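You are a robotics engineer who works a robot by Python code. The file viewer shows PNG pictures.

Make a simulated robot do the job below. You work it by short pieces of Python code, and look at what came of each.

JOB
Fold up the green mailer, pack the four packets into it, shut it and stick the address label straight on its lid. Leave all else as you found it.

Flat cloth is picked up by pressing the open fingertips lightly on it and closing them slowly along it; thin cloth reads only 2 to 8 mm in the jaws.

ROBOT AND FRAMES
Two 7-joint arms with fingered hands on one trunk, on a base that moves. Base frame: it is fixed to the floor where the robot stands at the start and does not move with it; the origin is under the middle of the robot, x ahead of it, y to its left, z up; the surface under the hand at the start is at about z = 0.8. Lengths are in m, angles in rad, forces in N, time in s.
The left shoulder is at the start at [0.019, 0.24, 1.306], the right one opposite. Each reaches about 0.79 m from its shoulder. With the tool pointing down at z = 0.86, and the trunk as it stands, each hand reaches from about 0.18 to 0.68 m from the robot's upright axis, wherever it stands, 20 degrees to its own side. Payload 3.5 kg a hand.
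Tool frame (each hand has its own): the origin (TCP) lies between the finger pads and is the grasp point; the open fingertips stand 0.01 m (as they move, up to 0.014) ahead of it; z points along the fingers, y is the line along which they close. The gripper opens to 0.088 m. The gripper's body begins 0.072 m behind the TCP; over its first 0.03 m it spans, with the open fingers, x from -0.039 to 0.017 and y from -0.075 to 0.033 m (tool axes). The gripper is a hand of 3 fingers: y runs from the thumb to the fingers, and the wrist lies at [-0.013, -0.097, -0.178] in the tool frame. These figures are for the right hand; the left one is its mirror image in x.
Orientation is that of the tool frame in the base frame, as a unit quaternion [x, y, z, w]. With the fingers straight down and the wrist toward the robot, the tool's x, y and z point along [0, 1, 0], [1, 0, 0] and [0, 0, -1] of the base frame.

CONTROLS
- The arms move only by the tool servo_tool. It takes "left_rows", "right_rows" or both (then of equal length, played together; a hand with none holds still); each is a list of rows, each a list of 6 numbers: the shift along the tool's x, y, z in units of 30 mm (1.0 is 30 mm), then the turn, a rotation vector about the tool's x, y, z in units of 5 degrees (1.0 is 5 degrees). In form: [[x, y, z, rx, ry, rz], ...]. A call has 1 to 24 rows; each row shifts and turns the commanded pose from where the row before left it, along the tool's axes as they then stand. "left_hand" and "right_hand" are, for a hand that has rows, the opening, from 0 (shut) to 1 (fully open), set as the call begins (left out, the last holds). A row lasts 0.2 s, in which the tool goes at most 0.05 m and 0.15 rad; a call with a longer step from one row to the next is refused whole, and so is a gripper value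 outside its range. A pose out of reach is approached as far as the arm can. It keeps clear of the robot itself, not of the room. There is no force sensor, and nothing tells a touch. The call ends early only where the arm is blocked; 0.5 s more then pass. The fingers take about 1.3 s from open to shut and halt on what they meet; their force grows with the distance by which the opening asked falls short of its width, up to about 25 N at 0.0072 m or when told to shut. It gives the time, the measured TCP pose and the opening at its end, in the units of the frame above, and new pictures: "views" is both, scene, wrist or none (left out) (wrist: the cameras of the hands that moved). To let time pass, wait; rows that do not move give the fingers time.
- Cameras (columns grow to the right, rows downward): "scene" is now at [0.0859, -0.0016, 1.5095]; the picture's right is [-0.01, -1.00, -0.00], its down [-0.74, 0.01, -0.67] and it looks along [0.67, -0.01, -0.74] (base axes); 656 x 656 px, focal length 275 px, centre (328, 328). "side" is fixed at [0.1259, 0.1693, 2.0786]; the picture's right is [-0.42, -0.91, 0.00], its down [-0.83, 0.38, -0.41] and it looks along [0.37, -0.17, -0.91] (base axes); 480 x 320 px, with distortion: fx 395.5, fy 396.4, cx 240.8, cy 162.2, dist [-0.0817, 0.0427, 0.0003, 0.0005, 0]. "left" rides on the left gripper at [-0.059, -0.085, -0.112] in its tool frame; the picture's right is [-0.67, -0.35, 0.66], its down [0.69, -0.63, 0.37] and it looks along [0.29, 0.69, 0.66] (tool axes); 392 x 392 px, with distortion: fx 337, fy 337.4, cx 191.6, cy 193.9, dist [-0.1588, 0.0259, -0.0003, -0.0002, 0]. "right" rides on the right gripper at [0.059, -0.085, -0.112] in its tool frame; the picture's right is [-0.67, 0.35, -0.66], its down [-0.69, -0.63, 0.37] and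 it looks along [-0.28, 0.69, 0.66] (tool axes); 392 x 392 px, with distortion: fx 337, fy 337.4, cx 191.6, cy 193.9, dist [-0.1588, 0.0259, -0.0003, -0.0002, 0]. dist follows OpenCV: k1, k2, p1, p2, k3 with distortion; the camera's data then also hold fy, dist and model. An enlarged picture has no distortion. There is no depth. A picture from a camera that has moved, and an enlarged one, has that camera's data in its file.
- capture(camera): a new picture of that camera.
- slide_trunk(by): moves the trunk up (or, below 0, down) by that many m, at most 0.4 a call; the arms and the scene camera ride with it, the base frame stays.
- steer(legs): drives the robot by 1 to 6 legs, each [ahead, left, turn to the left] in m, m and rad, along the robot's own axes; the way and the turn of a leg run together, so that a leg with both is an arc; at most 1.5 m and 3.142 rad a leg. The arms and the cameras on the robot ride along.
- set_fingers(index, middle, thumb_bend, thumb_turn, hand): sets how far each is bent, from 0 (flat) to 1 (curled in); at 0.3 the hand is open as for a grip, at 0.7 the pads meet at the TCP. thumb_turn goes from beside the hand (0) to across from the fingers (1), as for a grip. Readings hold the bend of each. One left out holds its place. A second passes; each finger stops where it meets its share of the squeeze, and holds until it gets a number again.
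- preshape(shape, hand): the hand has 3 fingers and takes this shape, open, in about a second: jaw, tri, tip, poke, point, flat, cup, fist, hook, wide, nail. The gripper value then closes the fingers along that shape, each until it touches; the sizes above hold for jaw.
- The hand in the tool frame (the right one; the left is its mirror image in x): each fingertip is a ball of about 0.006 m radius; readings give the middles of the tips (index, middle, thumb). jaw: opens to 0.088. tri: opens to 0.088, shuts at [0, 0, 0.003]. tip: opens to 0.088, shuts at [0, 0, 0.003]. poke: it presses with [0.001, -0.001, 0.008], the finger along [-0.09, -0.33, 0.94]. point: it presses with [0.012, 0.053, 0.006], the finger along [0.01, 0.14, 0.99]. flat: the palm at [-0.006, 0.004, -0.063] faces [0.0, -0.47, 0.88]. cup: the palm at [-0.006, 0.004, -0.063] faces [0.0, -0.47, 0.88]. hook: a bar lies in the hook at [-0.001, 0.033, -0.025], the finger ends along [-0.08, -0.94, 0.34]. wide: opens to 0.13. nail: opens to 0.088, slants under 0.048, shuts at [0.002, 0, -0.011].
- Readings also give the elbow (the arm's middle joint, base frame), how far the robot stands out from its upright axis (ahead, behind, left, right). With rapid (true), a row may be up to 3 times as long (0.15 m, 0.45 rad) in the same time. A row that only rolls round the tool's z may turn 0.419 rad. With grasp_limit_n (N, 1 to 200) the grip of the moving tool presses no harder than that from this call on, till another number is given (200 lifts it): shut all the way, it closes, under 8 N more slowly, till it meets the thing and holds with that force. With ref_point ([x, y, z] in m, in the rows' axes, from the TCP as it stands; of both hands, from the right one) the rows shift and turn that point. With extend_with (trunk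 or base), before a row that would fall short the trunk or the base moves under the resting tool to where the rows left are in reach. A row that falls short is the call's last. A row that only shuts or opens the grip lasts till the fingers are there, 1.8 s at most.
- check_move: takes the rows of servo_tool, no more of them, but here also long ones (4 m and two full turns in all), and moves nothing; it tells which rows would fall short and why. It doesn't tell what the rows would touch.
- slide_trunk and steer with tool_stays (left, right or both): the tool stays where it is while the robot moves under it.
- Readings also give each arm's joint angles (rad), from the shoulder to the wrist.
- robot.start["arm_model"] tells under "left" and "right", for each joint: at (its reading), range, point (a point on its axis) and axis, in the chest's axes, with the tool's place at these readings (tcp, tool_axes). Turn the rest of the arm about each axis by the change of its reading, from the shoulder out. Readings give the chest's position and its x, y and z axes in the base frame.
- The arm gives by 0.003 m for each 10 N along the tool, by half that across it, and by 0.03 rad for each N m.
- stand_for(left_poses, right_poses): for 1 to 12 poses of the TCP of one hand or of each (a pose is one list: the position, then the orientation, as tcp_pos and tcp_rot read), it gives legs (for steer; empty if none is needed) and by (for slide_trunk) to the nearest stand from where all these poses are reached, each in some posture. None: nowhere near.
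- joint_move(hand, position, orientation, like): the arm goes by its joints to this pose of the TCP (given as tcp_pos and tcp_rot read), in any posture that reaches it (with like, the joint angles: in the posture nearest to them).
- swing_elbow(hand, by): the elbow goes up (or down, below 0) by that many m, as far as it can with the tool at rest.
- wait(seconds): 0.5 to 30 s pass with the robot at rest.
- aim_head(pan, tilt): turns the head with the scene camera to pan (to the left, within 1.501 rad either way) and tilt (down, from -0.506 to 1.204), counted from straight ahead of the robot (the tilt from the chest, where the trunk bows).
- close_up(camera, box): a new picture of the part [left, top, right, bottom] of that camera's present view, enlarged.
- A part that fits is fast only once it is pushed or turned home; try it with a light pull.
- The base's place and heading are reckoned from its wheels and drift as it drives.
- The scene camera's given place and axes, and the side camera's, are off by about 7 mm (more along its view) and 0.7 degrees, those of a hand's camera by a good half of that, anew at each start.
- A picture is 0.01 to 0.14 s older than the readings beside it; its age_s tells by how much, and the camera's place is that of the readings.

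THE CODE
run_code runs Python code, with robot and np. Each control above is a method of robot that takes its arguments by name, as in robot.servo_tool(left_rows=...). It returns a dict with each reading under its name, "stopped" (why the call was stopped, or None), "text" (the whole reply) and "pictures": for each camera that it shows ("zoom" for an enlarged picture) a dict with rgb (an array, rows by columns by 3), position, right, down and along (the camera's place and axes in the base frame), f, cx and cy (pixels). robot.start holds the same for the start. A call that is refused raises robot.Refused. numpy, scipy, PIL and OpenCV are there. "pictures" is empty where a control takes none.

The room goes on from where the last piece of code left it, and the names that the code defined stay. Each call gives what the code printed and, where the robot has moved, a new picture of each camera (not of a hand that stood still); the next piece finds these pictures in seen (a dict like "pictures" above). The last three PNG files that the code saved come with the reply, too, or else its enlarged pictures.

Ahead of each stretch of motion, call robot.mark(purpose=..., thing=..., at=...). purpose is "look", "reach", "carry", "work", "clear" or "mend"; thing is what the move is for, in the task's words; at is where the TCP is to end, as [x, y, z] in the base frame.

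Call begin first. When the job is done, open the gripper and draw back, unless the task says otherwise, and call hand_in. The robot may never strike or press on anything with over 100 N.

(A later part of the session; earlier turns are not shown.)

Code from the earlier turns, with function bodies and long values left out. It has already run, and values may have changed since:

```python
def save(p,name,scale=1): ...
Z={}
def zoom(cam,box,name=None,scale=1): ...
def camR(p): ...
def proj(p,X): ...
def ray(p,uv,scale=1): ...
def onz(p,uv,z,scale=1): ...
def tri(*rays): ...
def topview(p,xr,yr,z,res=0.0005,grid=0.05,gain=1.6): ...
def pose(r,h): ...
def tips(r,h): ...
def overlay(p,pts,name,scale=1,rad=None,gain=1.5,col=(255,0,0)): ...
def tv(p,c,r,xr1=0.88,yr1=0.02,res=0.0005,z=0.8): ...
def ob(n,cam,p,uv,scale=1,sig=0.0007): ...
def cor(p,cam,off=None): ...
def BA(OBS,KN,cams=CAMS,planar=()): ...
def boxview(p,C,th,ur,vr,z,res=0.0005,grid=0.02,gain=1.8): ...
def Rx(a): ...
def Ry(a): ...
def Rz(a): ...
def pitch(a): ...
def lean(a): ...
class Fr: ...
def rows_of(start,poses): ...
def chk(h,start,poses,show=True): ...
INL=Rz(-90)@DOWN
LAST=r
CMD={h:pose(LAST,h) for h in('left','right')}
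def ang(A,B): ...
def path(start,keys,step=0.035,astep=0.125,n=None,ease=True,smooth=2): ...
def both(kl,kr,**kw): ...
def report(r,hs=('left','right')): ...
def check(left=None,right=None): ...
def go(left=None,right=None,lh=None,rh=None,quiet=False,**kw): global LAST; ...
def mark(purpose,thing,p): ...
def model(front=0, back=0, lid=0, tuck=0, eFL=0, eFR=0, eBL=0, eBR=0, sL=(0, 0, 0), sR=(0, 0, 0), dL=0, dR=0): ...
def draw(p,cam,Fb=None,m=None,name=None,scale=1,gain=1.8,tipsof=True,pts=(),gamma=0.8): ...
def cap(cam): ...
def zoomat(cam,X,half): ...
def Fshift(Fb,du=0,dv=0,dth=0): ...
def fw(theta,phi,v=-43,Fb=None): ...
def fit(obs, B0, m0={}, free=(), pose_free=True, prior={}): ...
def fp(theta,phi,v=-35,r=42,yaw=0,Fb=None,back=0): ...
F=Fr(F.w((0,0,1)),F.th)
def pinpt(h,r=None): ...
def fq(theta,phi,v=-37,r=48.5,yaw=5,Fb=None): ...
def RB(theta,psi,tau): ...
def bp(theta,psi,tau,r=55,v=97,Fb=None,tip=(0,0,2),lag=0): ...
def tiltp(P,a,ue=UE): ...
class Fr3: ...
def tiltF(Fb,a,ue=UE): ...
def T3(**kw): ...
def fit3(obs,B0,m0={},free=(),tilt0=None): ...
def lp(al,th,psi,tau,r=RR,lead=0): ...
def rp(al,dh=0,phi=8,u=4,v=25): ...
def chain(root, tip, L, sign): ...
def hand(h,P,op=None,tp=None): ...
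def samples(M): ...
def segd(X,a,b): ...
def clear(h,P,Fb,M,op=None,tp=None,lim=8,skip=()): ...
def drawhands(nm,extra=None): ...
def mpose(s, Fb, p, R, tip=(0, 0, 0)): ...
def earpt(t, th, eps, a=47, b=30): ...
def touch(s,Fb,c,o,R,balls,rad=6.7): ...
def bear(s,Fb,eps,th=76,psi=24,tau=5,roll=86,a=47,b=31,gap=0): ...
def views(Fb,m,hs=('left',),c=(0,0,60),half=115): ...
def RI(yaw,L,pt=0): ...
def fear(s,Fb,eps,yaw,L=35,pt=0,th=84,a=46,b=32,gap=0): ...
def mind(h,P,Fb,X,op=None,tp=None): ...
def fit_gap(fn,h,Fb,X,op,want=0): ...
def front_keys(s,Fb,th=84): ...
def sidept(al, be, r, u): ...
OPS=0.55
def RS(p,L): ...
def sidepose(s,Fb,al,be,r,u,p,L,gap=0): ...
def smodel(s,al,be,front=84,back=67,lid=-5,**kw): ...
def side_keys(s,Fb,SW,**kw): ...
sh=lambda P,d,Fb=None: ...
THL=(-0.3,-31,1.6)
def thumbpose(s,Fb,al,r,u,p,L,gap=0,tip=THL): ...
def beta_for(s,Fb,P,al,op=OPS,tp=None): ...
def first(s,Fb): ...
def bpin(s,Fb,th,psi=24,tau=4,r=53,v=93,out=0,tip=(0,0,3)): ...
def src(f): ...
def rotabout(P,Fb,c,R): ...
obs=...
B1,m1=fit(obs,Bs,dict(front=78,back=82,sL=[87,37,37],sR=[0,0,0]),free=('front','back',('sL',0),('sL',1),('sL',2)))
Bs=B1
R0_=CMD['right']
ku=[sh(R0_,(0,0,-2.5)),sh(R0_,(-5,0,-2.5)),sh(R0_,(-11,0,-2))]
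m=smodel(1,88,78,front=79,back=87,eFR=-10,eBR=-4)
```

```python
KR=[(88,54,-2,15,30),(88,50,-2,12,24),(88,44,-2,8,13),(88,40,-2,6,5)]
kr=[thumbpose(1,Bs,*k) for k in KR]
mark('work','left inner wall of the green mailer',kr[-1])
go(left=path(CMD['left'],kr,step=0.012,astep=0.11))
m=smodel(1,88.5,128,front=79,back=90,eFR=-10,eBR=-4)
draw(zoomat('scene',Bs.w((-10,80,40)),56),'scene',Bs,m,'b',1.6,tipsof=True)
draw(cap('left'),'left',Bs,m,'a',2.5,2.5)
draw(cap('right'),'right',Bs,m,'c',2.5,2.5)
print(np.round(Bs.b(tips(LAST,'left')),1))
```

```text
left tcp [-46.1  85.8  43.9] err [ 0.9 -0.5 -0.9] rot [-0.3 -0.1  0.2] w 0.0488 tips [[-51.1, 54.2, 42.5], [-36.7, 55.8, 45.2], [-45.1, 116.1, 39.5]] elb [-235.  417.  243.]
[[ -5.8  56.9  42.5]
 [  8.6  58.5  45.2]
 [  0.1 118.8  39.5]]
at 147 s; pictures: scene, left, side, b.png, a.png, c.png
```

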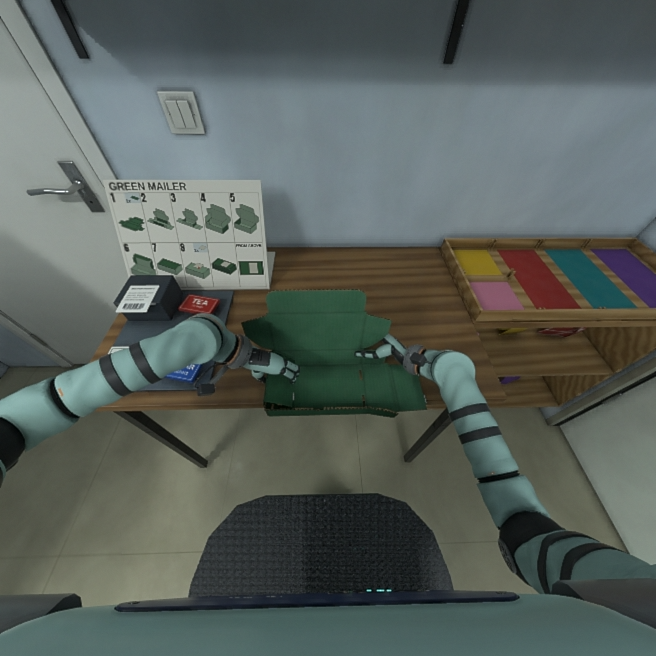

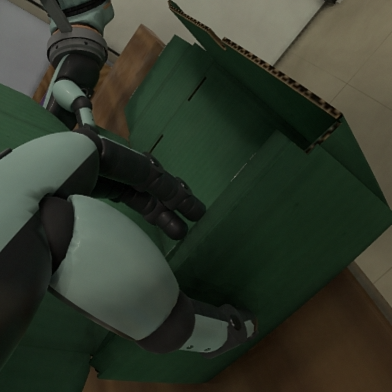

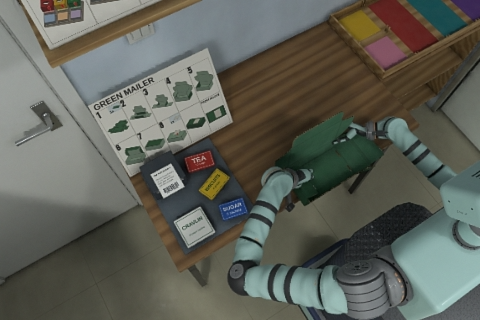

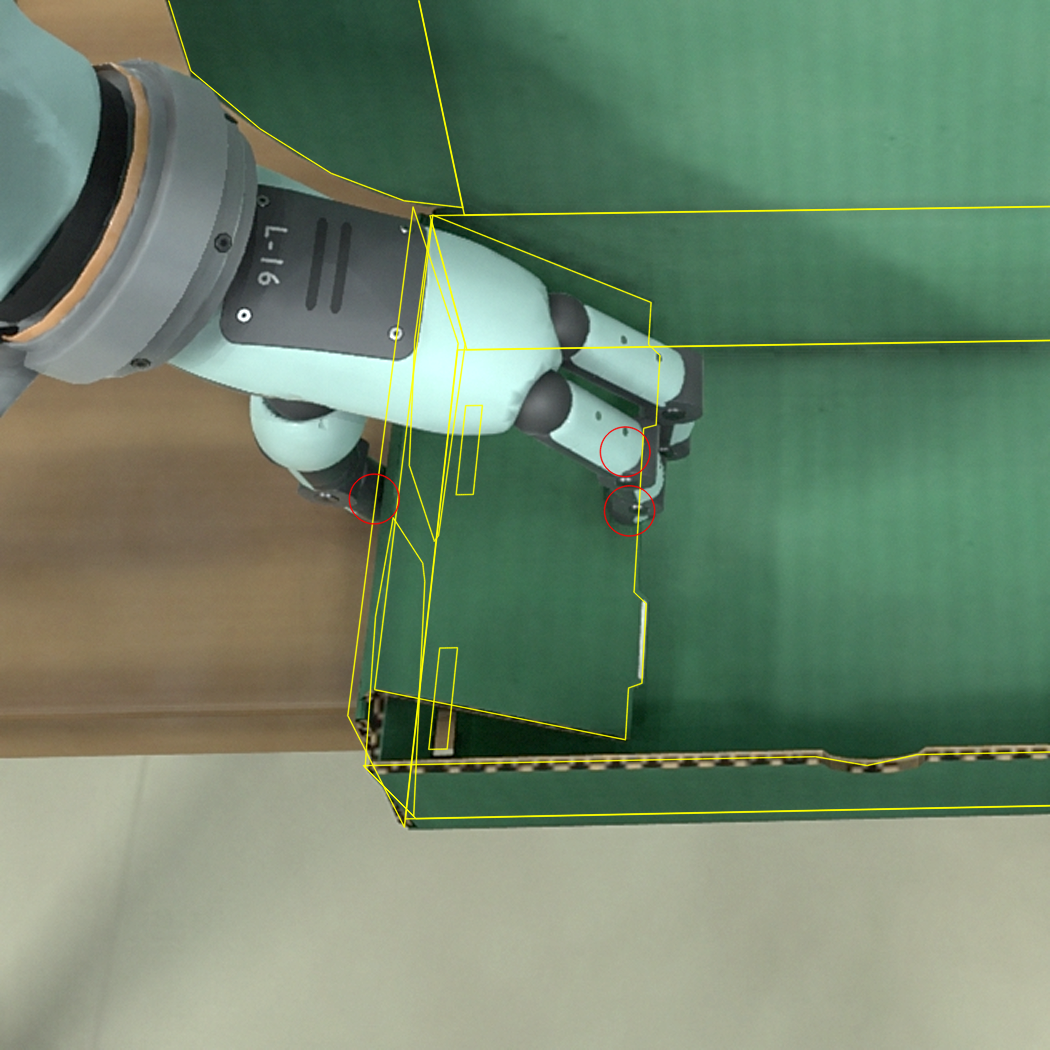

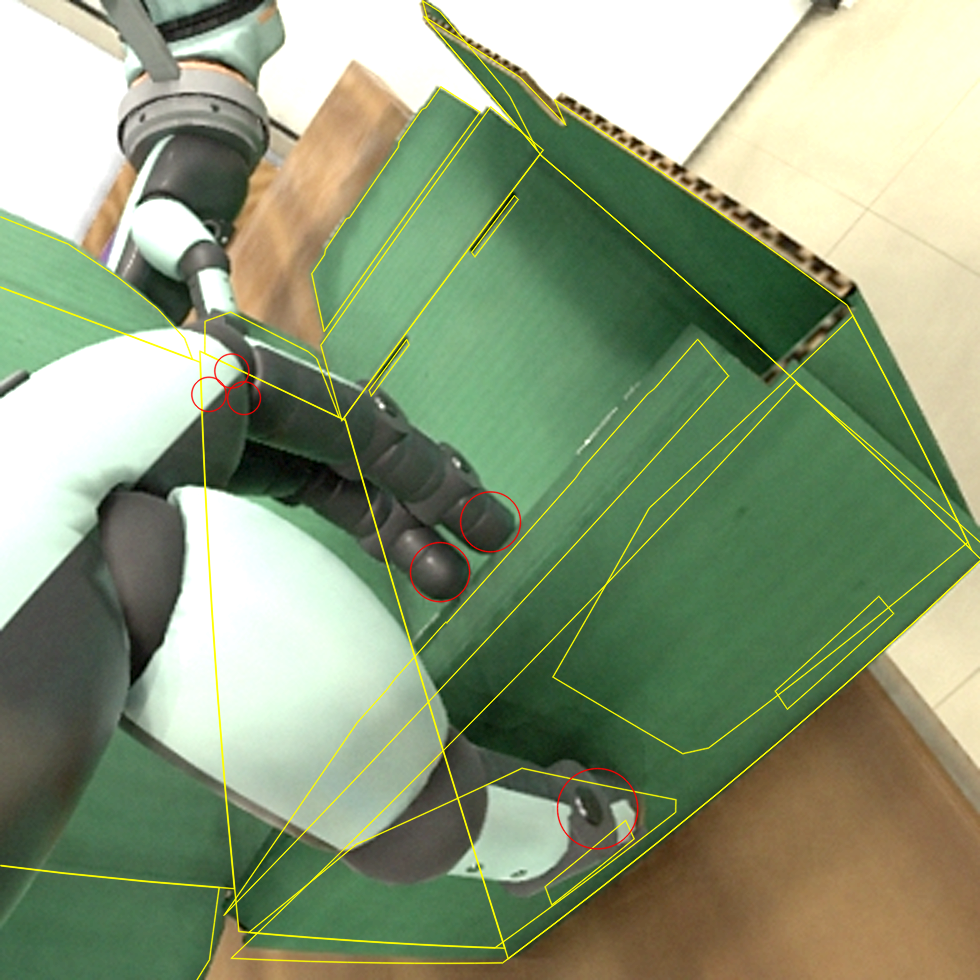

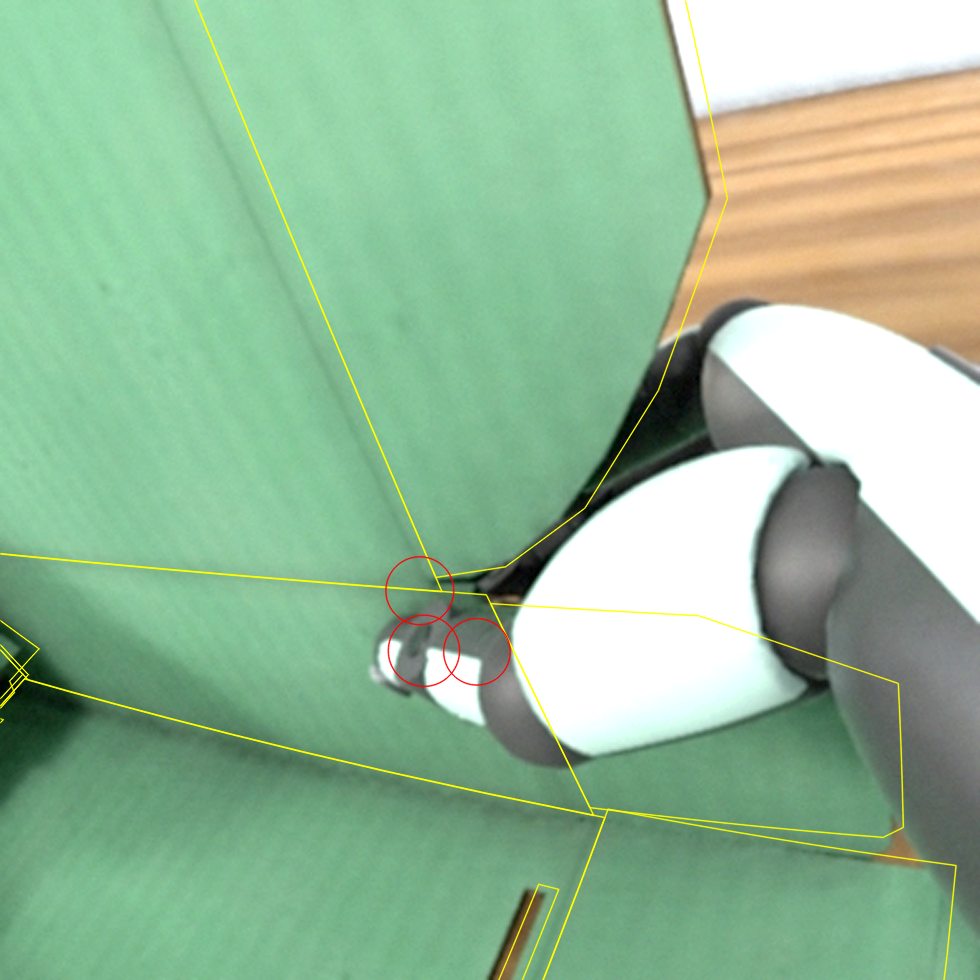

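```python
Bs=Fshift(Bs,0,-1.0,0); print(np.round(F.b(Bs.C),1))
def spose(s,Fb,v,h,u=-2,p=6,L=3): return mpose(s,Fb,(u,v,h),RS(p,L))
print(np.round(Bs.b(CMD['left'][0]),1))
fin=spose(1,Bs,108,28,L=0)
mark('work','left inner wall of the green mailer',fin)
go(left=[spose(1,Bs,97,41,L=4),spose(1,Bs,101,36,L=2.5)],lh=0.32)
go(left=[spose(1,Bs,106,32,L=1),fin,fin],lh=0.12)
m=smodel(1,90,175,front=79,back=90,eFR=-10,eBR=-4)
draw(zoomat('scene',Bs.w((-10,80,40)),56),'scene',None,None,'b',1.6,tipsof=False)
draw(cap('left'),'left',Bs,m,'a',2.5,2.5)
draw(cap('right'),'right',None,None,'c',2.5,2.5)
print(np.round(Bs.b(tips(LAST,'left')),1)); print(LAST['text'])
```

```text
[-45.4  -3.7   0. ]
[-1.9 90.  44.8]
left tcp [-44.7  96.1  36.4] err [ 2.5 -1.3  0.4] rot [-0.3 -0.2 -0.1] w 0.0397 tips [[-49.5, 68.5, 34.4], [-34.9, 69.1, 36.3], [-44.0, 118.1, 33.5]] elb [-236.  421.  245.]
left tcp [-46.   98.   32.2] err [ 1.1 -6.4  4.2] rot [-0.7 -0.3  0.2] w 0.0313 tips [[-51.0, 75.0, 29.3], [-36.1, 75.2, 30.5], [-46.0, 113.6, 30.9]] elb [-232.  419.  246.]
[[ -5.8  78.7  29.3]
 [  9.1  78.9  30.5]
 [ -0.9 117.3  30.9]]
t: 149.0
left_tcp_pos: [0.476, -0.1913, 0.8322]
left_tcp_rot: [0.997, 0.062, 0.055, 0.003]
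left_gripper_width: 0.0313
left_shape: jaw
left_bend: [0.55, 0.55, 0.58, 1.0]
left_fingertips: [[-0.0053, 0.0229, 0.0026], [0.0096, 0.0227, 0.0031], [-0.0001, -0.0157, 0.0011]]
left_joint angles: [0.693, 0.857, -0.923, 1.827, 1.632, -1.077, -0.473]
left_elbow: [0.2521, 0.1046, 1.0461]
right_tcp_pos: [0.5619, -0.378, 0.8558]
right_tcp_rot: [0.536, 0.645, 0.346, -0.42]
right_gripper_width: 0.0008
right_shape: jaw
right_bend: [0.7, 0.7, 0.72, 1.0]
right_fingertips: [[0.0058, 0.0064, 0.0032], [-0.0098, 0.0052, 0.0018], [-0.0003, -0.0027, 0.002]]
right_joint angles: [0.209, 0.225, -0.105, 1.599, 1.545, -1.051, 0.475]
right_elbow: [0.2192, -0.6377, 0.9139]
left joints allow a turn about the tool's z of: [3.84, -2.269]
trunk travel left (down, up): [-0.28, 0.175]
robot x, y, heading: [0.0812, -0.3493, 0.111]
stands out: [0.518, 0.23, 0.502, 0.361]
chest position: [0.0778, -0.3479, 1.2034]
chest axes: [[0.9901, 0.1129, -0.0835], [-0.1133, 0.9936, 0.0007], [0.0831, 0.0088, 0.9965]]
head pan, tilt: [-0.009, 0.815]
at 149 s; pictures: scene, left, side, b.png, a.png, c.png
```

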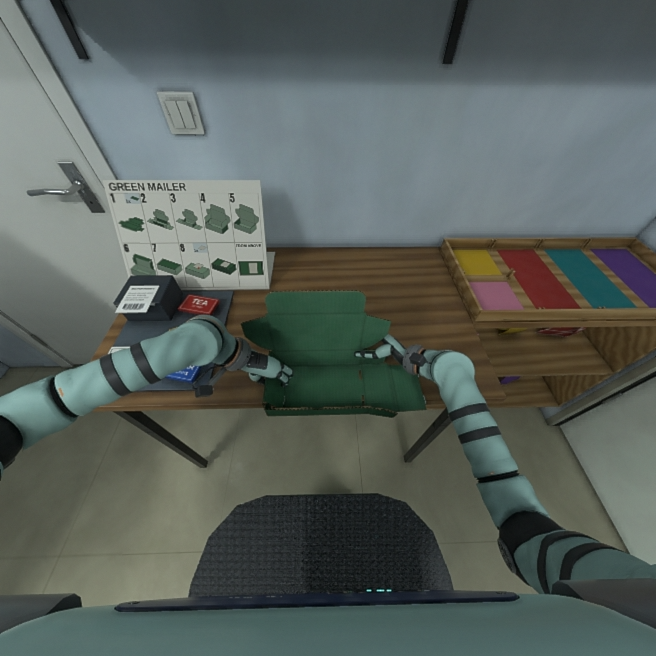

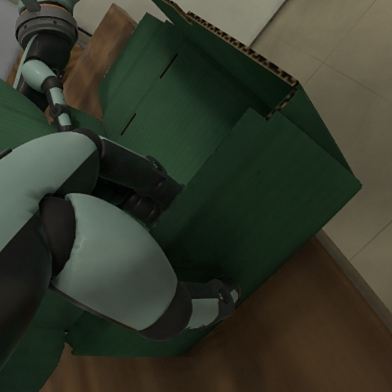

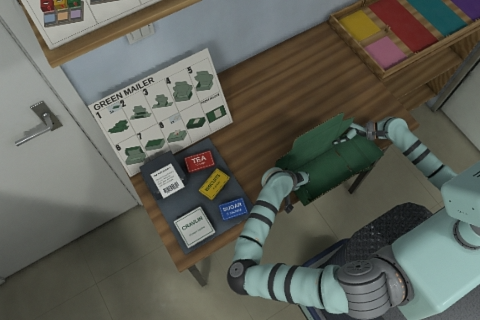

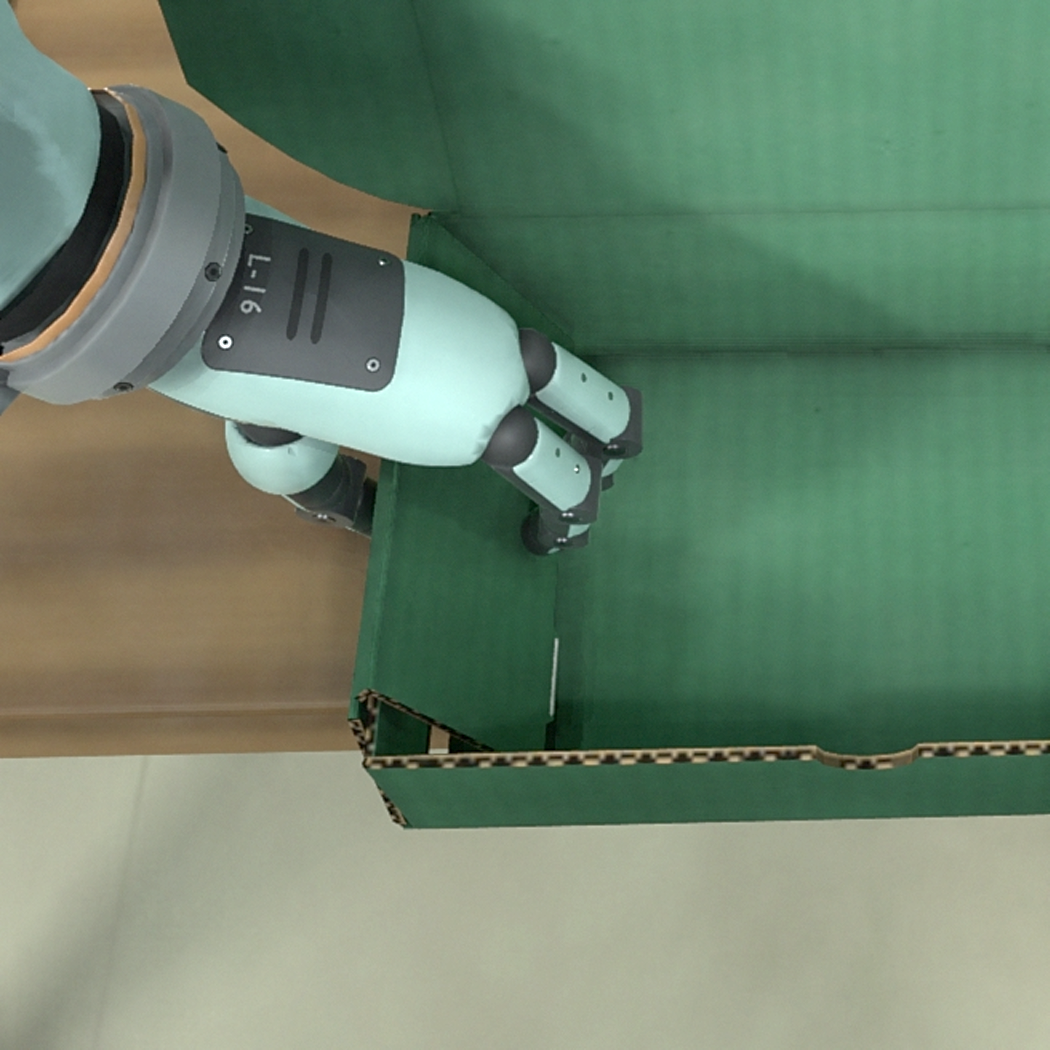

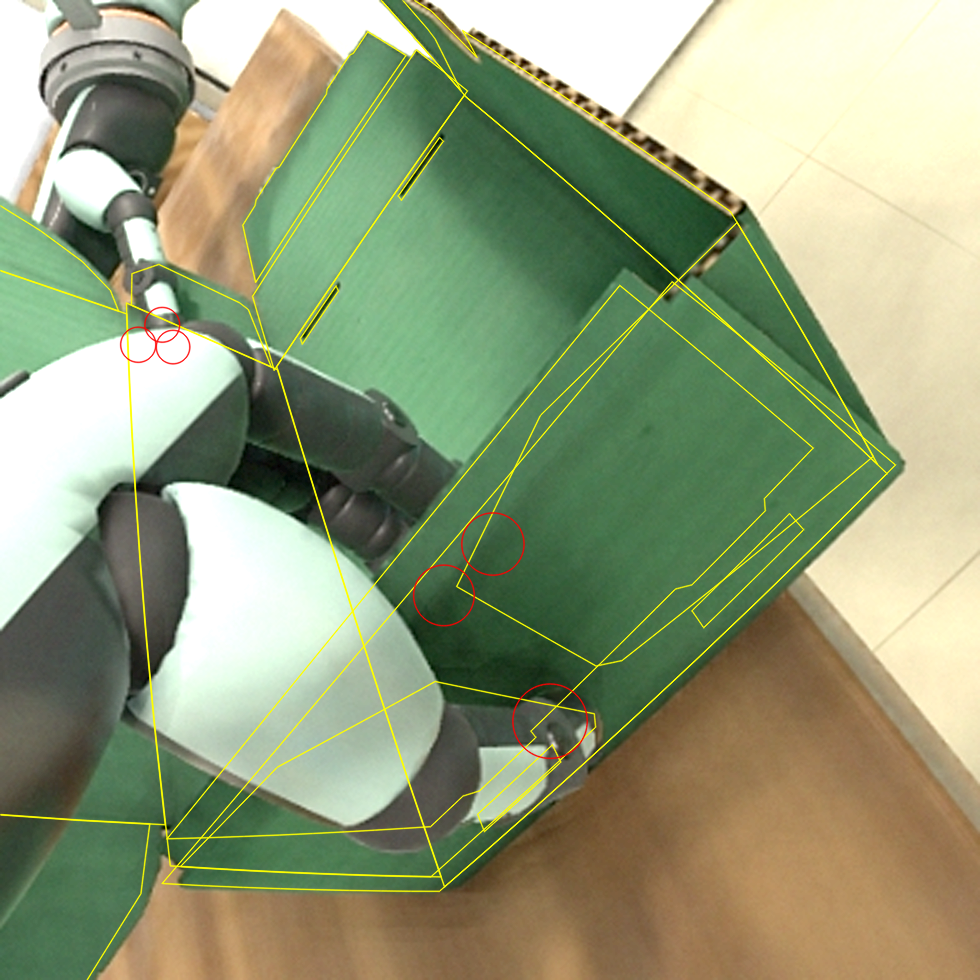

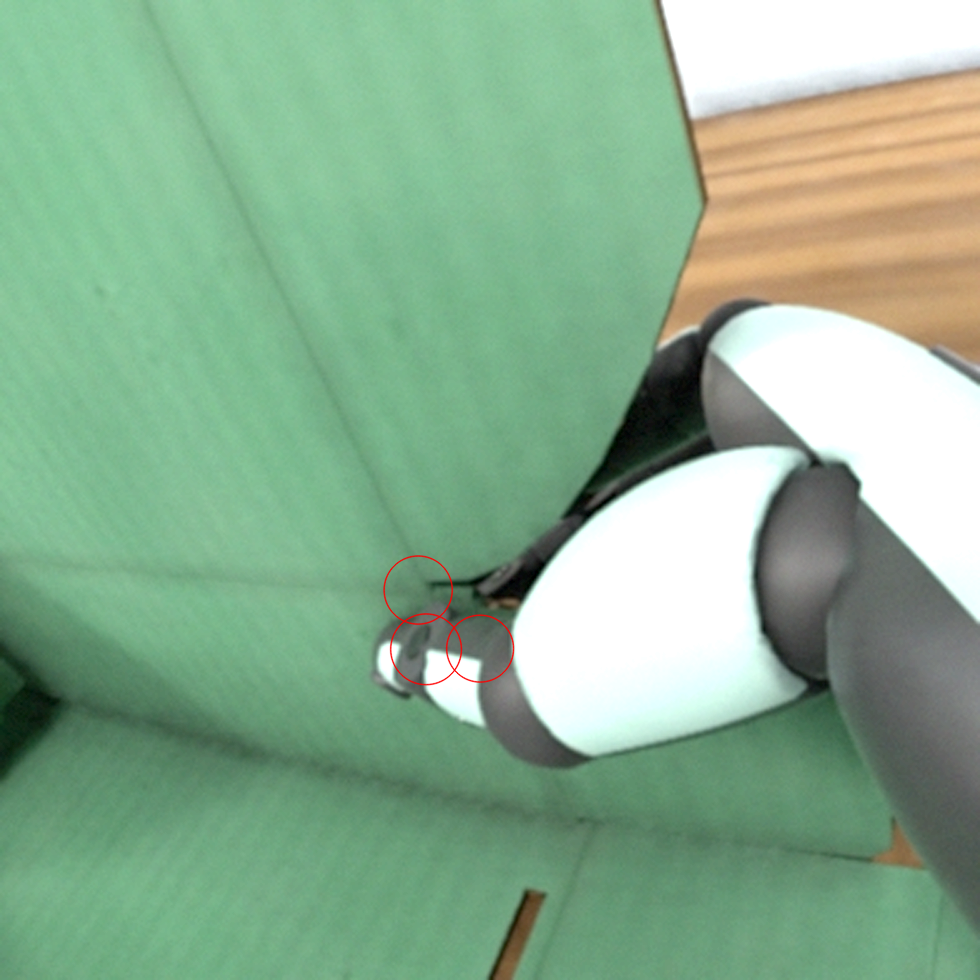

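```python
draw(zoomat('scene',Bs.w((-55,95,40)),20),'scene',None,None,'b',1.6,gain=2.6,tipsof=False,gamma=0.7)
draw(zoomat('left',Bs.w((-60,105,60)),60),'left',None,None,'a',2.5,3.0,tipsof=False)
draw(zoomat('side',Bs.w((0,100,40)),27),'side',None,None,'s',2.5,gain=2.2,tipsof=False)
```

```text
at 149 s; pictures: b.png, a.png, s.png
```

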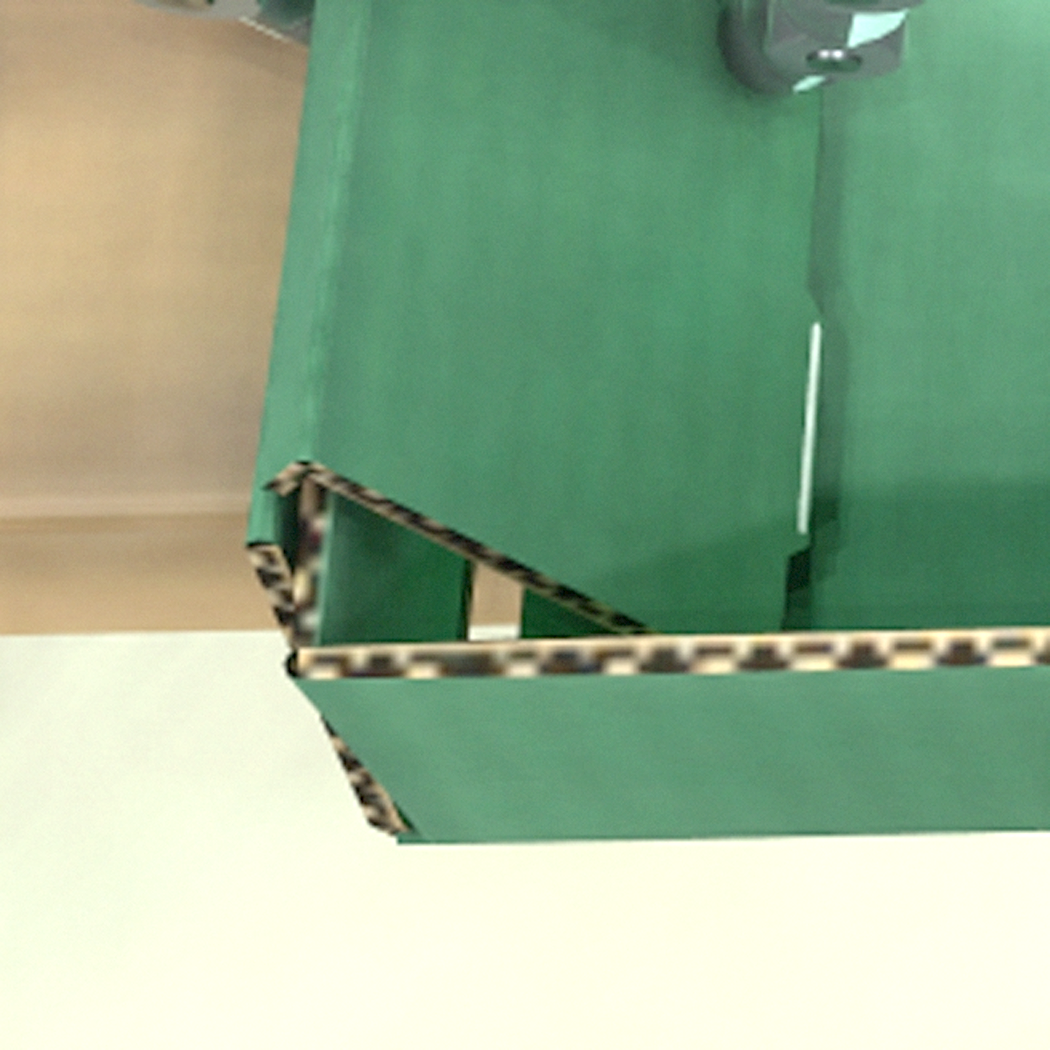

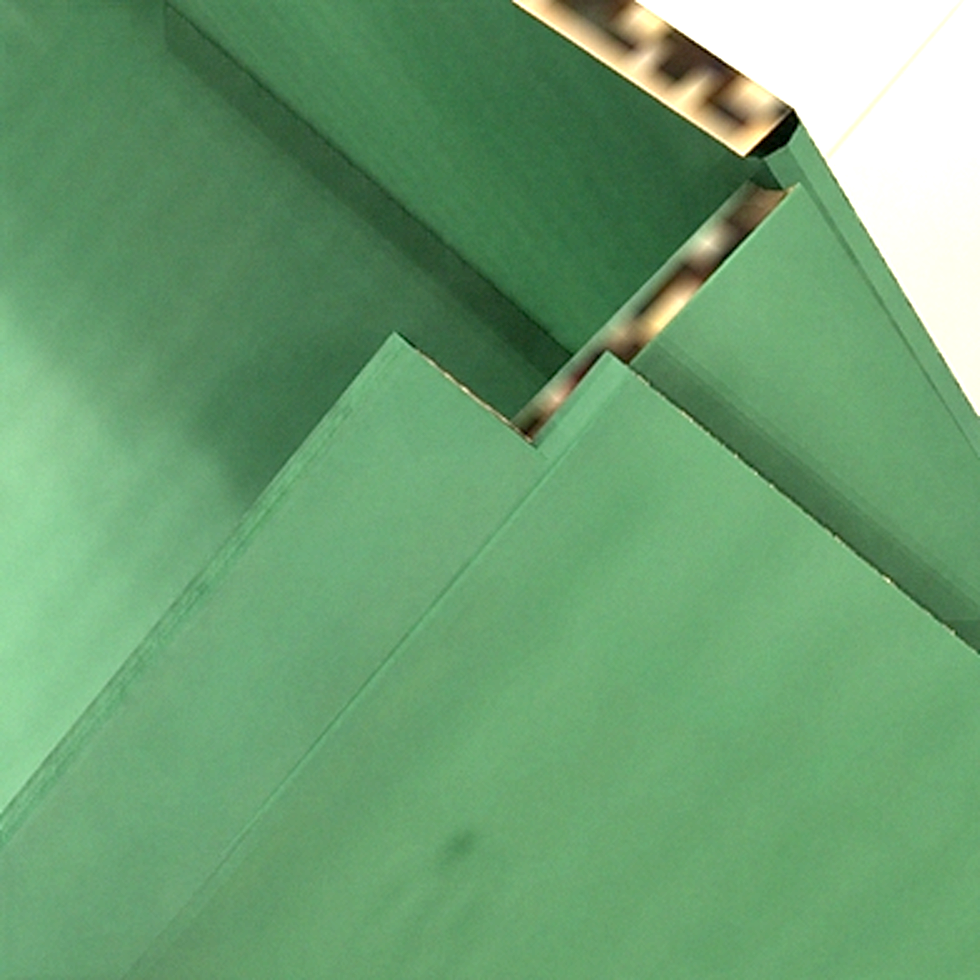

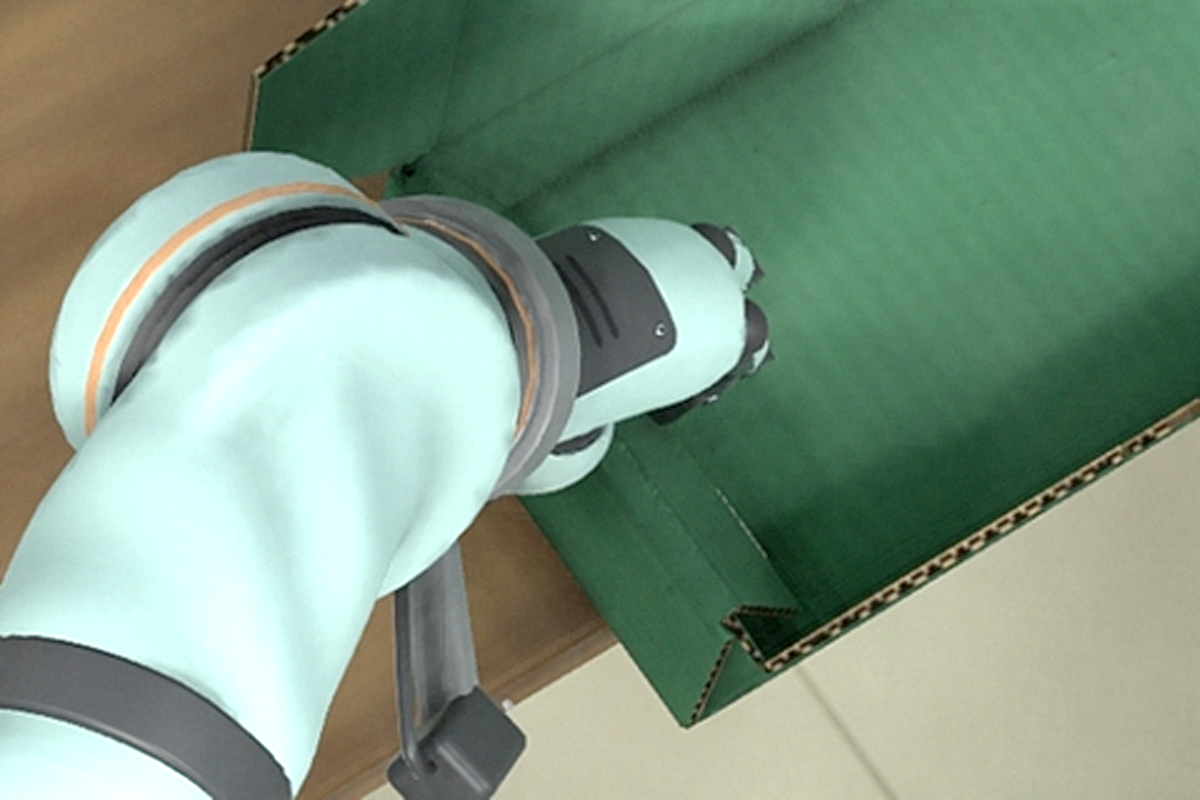

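```python
for n,b_,a_ in[('inner hinge',(305,463),(395,333)),('strip start',(266,488),(538,447)),('outer top',(248,545),(628,362)),('front top outer',(293,676),(793,108)),('front top inner',(297,650),(747,156))]:
    print(n,end=' '); X=T3(b=b_,a=a_); print('   box',np.round(Bs.b(X),1))
q=cor(Z['b'],'scene')
for n,uv,h in[('front bottom',(398,841),0),('slot L',(470,600),1.5),('slot R',(521,600),1.5),('tab top',(817,323),9),('tab bottom',(803,531),9)]:
    o,d=ray(q,uv,1.6); t=(0.8+h/1000-o[2])/d[2]; print(n,np.round(Bs.b(o+t*d),1))
print(Bs.b(q['position']))
draw(zoomat('scene',Bs.w((60,100,55)),20),'scene',None,None,'d',1.6,gain=2.8,tipsof=False,gamma=0.7)
draw(zoomat('left',Bs.w((62,108,55)),50),'left',None,None,'e',2.5,3.5,tipsof=False)
draw(zoomat('right',Bs.w((40,90,40)),50),'right',None,None,'c',2.5,3.5,tipsof=False)
```

```text
inner hinge [-108.3  103.9   71.5] [0.8 0.8]
   box [-63.1 107.5  71.5]
strip start [-108.3  108.    66.3] [1. 1.]
   box [-63.1 111.6  66.3]
outer top [-112.7  108.8   66.3] [0.7 0.7]
   box [-67.6 112.4  66.3]
front top outer [-122.8  104.6   64.3] [0.8 0.8]
   box [-77.6 108.1  64.3]
front top inner [-120.7  104.4   64.4] [0.8 0.8]
   box [-75.5 108.   64.4]
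front bottom [-66.  111.1   0. ]
slot L [-44.9 106.8   1.5]
slot R [-45.  102.3   1.5]
tab top [-22.8  76.9   9. ]
tab bottom [-42.3  76.7   9. ]
[-293.6515  -10.338   603.3081]
at 149 s; pictures: d.png, e.png, c.png
```

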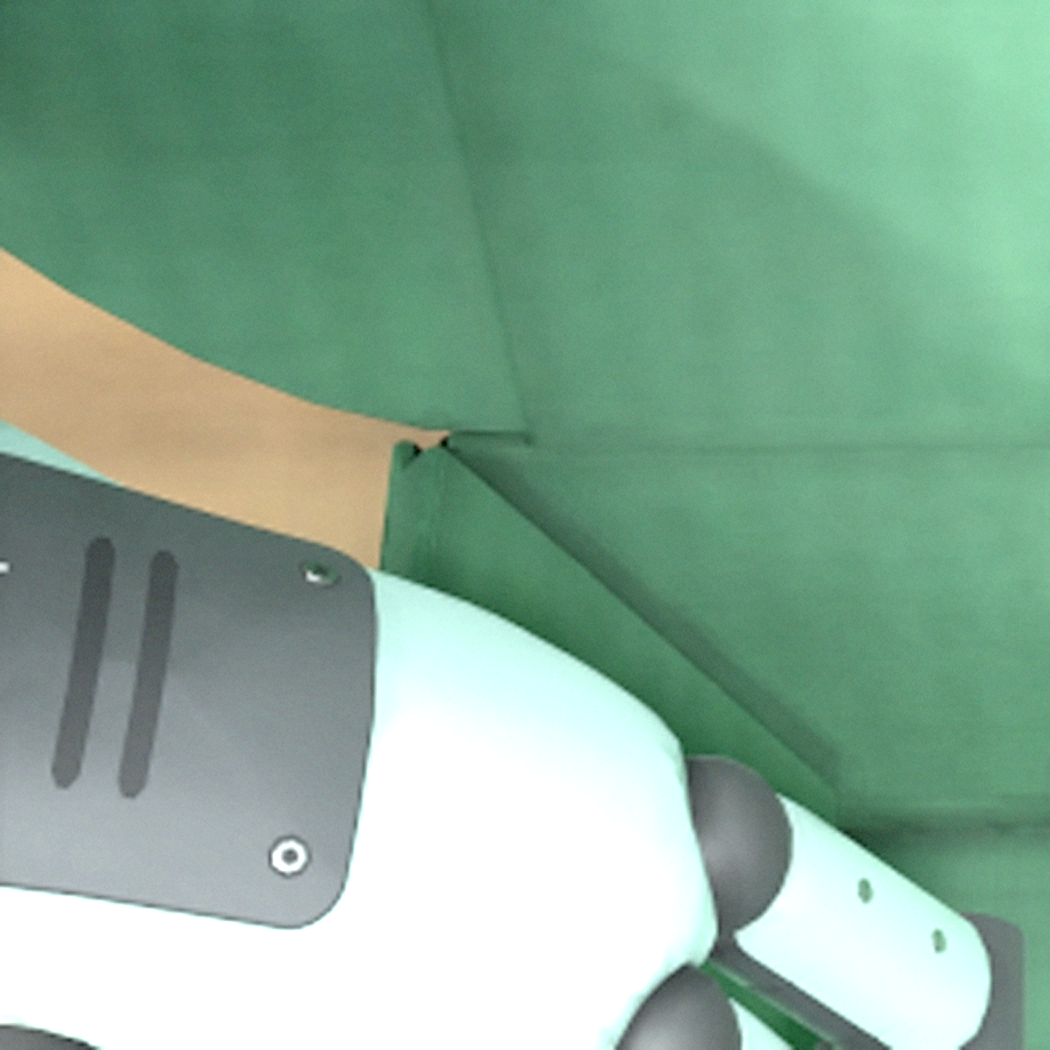

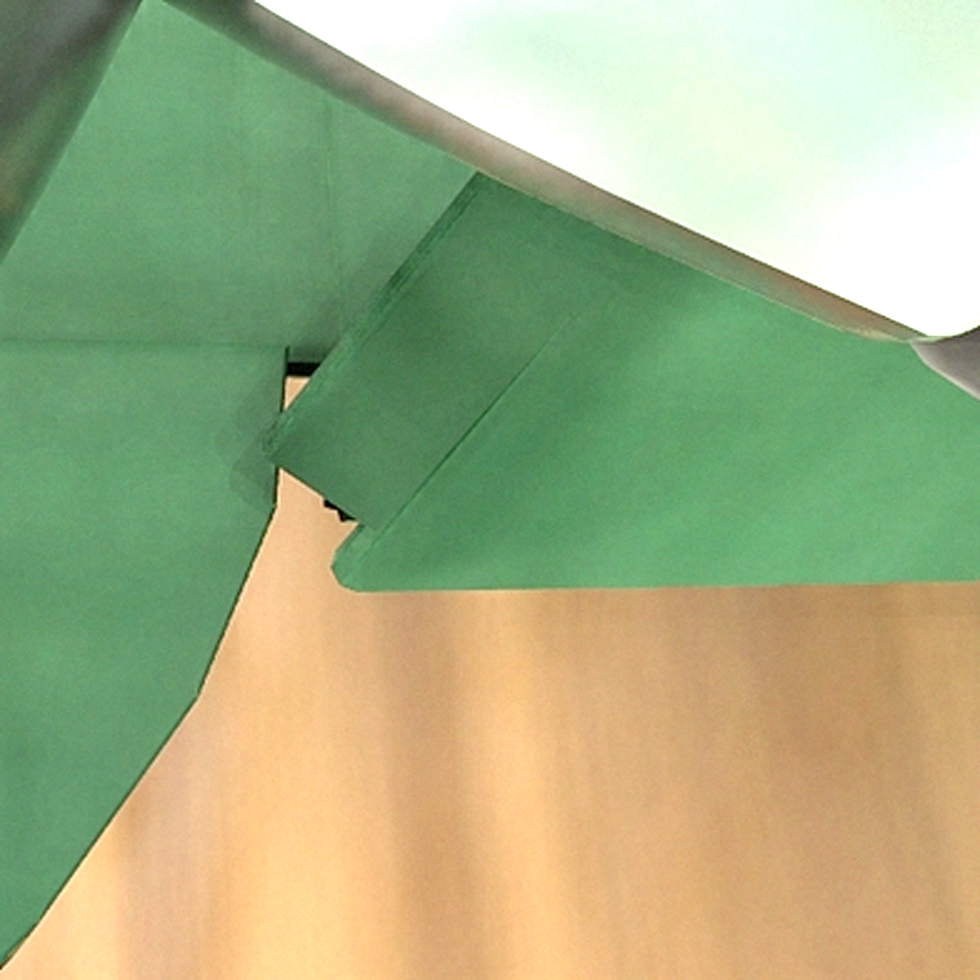

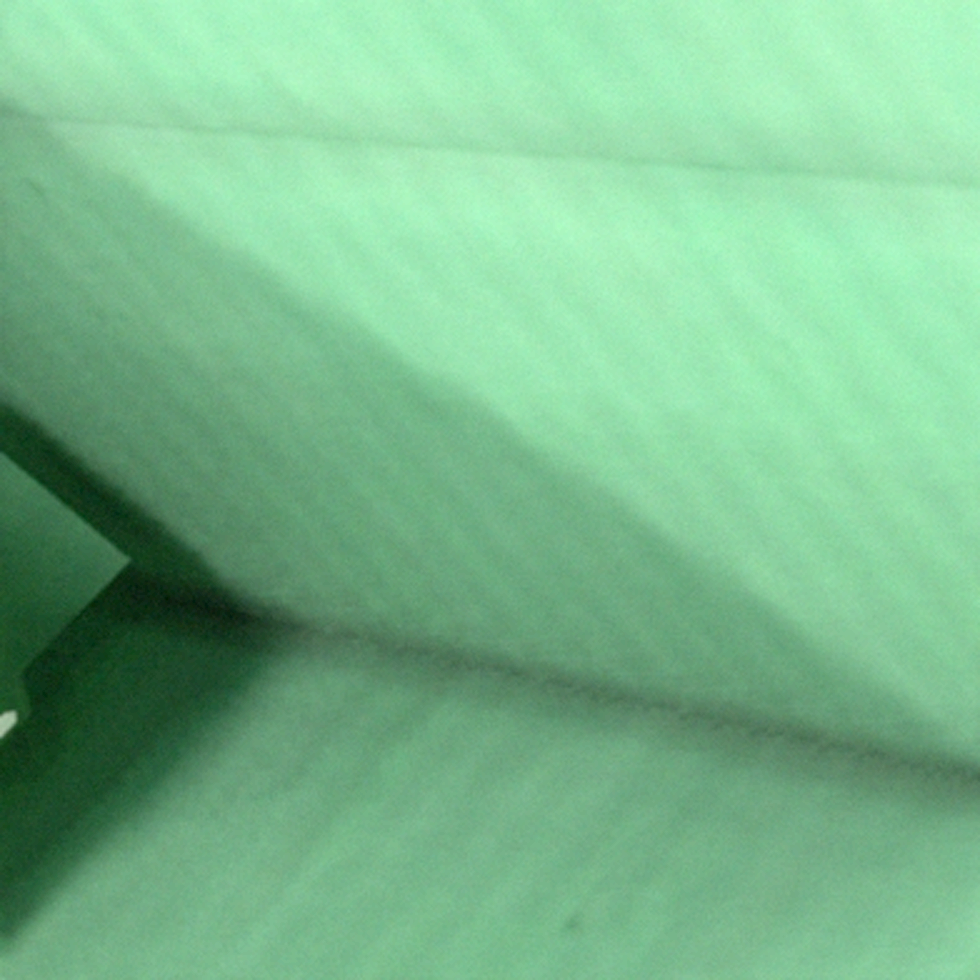

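```python
MT=np.array([9.2,30,2.7])
def npose(s,Fb,phi,u,v,h,lam,pi_): return mpose(s,Fb,(u,v,h),Rx(lam)@Ry(pi_)@Rz(phi)@INL,MT)
NK=[(0,7,78,29,0,-6),(18,-12,78,29,2,-3),(38,-28,78,29,4,0),(56,-34,78,29,6,3),(72,-31,78,29,8,5),(80,-22,78,29,8,6),(80,-11,78,29,8,6),(80,-11,88,27,8,6),(80,-11,97,25,8,6)]
kn=[npose(1,Bs,*k) for k in NK]
for k,P in zip(NK,kn):
    last=k[1]==-11
    M=model(90 if last else 80,89,-5,eFL=90,eBL=90,sL=(89.5,40,110) if k[2]<80 else ((89,60,105) if k[2]<90 else (88.5,85,95)))
    print(k,np.round(Bs.b(P[0]),1),'thumb',np.round(Bs.b(P[0]+P[1]@THL/1000),1),clear('left',P,Bs,M,op=OPS,lim=5))
print(np.round(Bs.b(CMD['left'][0]),1))
pn=path(CMD['left'],kn[:7],step=0.02,astep=0.14); print(len(pn))
check(left=pn+kn[7:])
```

```text
(0, 7, 78, 29, 0, -6) [ -2.4 108.   30.7] thumb [ -2.6 139.   29.1] [(-4, 'idx2', 'iL'), (-4, 'mid2', 'iL')]
(18, -12, 78, 29, 2, -3) [-30.1 103.6  31.6] thumb [-39.9 133.1  30.6] [(-4, 'mid2', 'iL'), (0, 'idx2', 'iL')]
(38, -28, 78, 29, 4, 0) [-53.7  95.7  32.9] thumb [-73. 120.  33.] [(-3, 'mid2', 'iL'), (3, 'th2', 'oL'), (4, 'idx2', 'iL'), (4, 'th2', 'eFL'), (4, 'th2', 'front')]
(56, -34, 78, 29, 6, 3) [-63.8  86.7  34.2] thumb [-89.7 103.7  35.7] [(-4, 'mid2', 'iL')]
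(72, -31, 78, 29, 8, 5) [-62.   77.8  34.4] thumb [-91.6  86.8  36.7] [(-3, 'mid2', 'iL')]
(80, -22, 78, 29, 8, 6) [-52.7  73.4  34.3] thumb [-83.3  78.2  36.6] [(-4, 'mid2', 'iL'), (4, 'th1', 'front'), (4, 'th2', 'front')]
(80, -11, 78, 29, 8, 6) [-41.7  73.4  34.3] thumb [-72.3  78.2  36.6] [(-4, 'mid2', 'iL'), (0, 'th2', 'front'), (4, 'th1', 'front')]
(80, -11, 88, 27, 8, 6) [-41.7  83.4  32.3] thumb [-72.3  88.2  34.6] [(-1, 'mid2', 'iL'), (0, 'th2', 'front'), (4, 'th0', 'front'), (4, 'th1', 'front'), (5, 'mid1', 'iL')]
(80, -11, 97, 25, 8, 6) [-41.7  92.4  30.3] thumb [-72.3  97.2  32.6] [(0, 'th2', 'front'), (1, 'mid2', 'iL'), (3, 'th0', 'front'), (4, 'mid1', 'iL'), (4, 'mid2', 'eFL'), (4, 'th1', 'front')]
[ -2. 108.  28.]
12
CHECK: every row is in reach
at 149 s; pictures: scene, side
```

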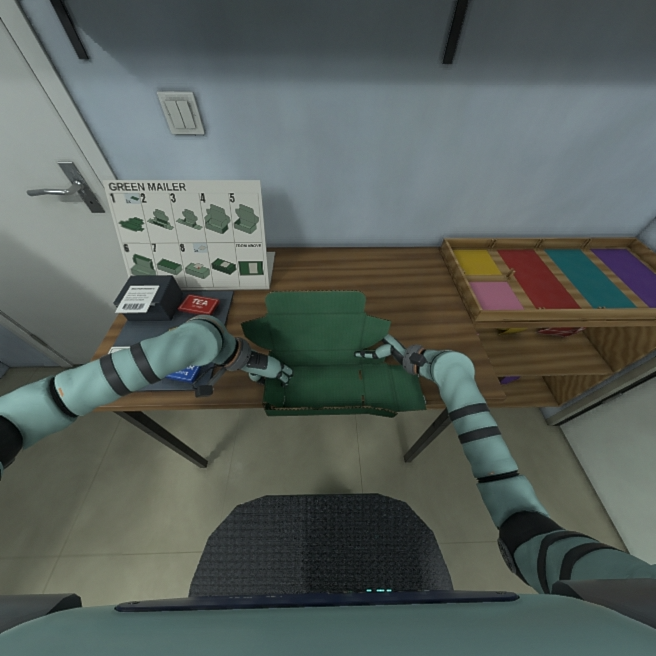

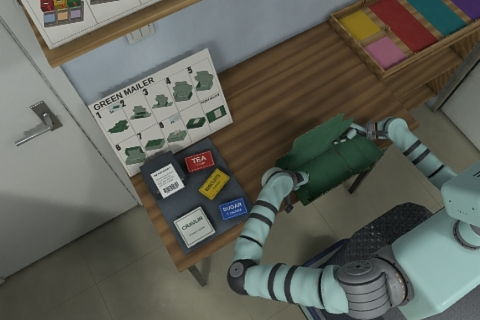

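```python
MT=np.array([9.2,33.2,2.7])
NK=[(0,7,75.5,30,0,-6),(18,-12,75.5,30,2,-3),(38,-28,75.5,30,4,0),(56,-32,75.5,30,6,3),(72,-27,75.5,30,8,5),(80,-17,75.5,30,8,6),(80,-5,75.5,30,8,6)]
kn=[npose(1,Bs,*k) for k in NK]
pn=path(CMD['left'],kn,step=0.018,astep=0.14)
mark('mend','front wall and left inner wall of the green mailer',kn[-1])
go(left=[CMD['left']]+pn,right=[CMD['right'],sh(CMD['right'],(1.5,0,-0.5)),sh(CMD['right'],(3,0,-0.5))],lh=0.62)
m=model(89,89,-5,eFL=90,eBL=90,sL=(89.5,45,105),eFR=-10,eBR=-4)
draw(zoomat('scene',Bs.w((-10,60,40)),66),'scene',Bs,m,'b',1.6,tipsof=True)
draw(cap('left'),'left',Bs,m,'a',2.5,2.5)
draw(zoomat('side',Bs.w((0,80,40)),30),'side',None,None,'s',2.5,gain=2.2,tipsof=False)
print(np.round(Bs.b(tips(LAST,'left')),1))
```

```text
left tcp [-83.   64.9  36.6] err [ 1.1 -2.8  0.8] rot [-0.3 -0.2 -0. ] w 0.0555 tips [[-51.3, 55.5, 28.9], [-48.6, 68.7, 30.8], [-117.6, 70.6, 39.2]] elb [-283.  313.  143.]
right tcp [ 20.7 -97.4  56.4] err [0.3 0.9 4.4] rot [-0.  -0.4 -0.3] w 0.0008 tips [[26.8, -91.7, 60.4], [25.9, -98.7, 46.7], [17.0, -94.7, 56.1]] elb [-352. -312.  113.]
[[ -6.   59.1  28.9]
 [ -3.3  72.3  30.8]
 [-72.4  74.2  39.2]]
at 153 s; pictures: scene, right, left, side, b.png, a.png, s.png
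```

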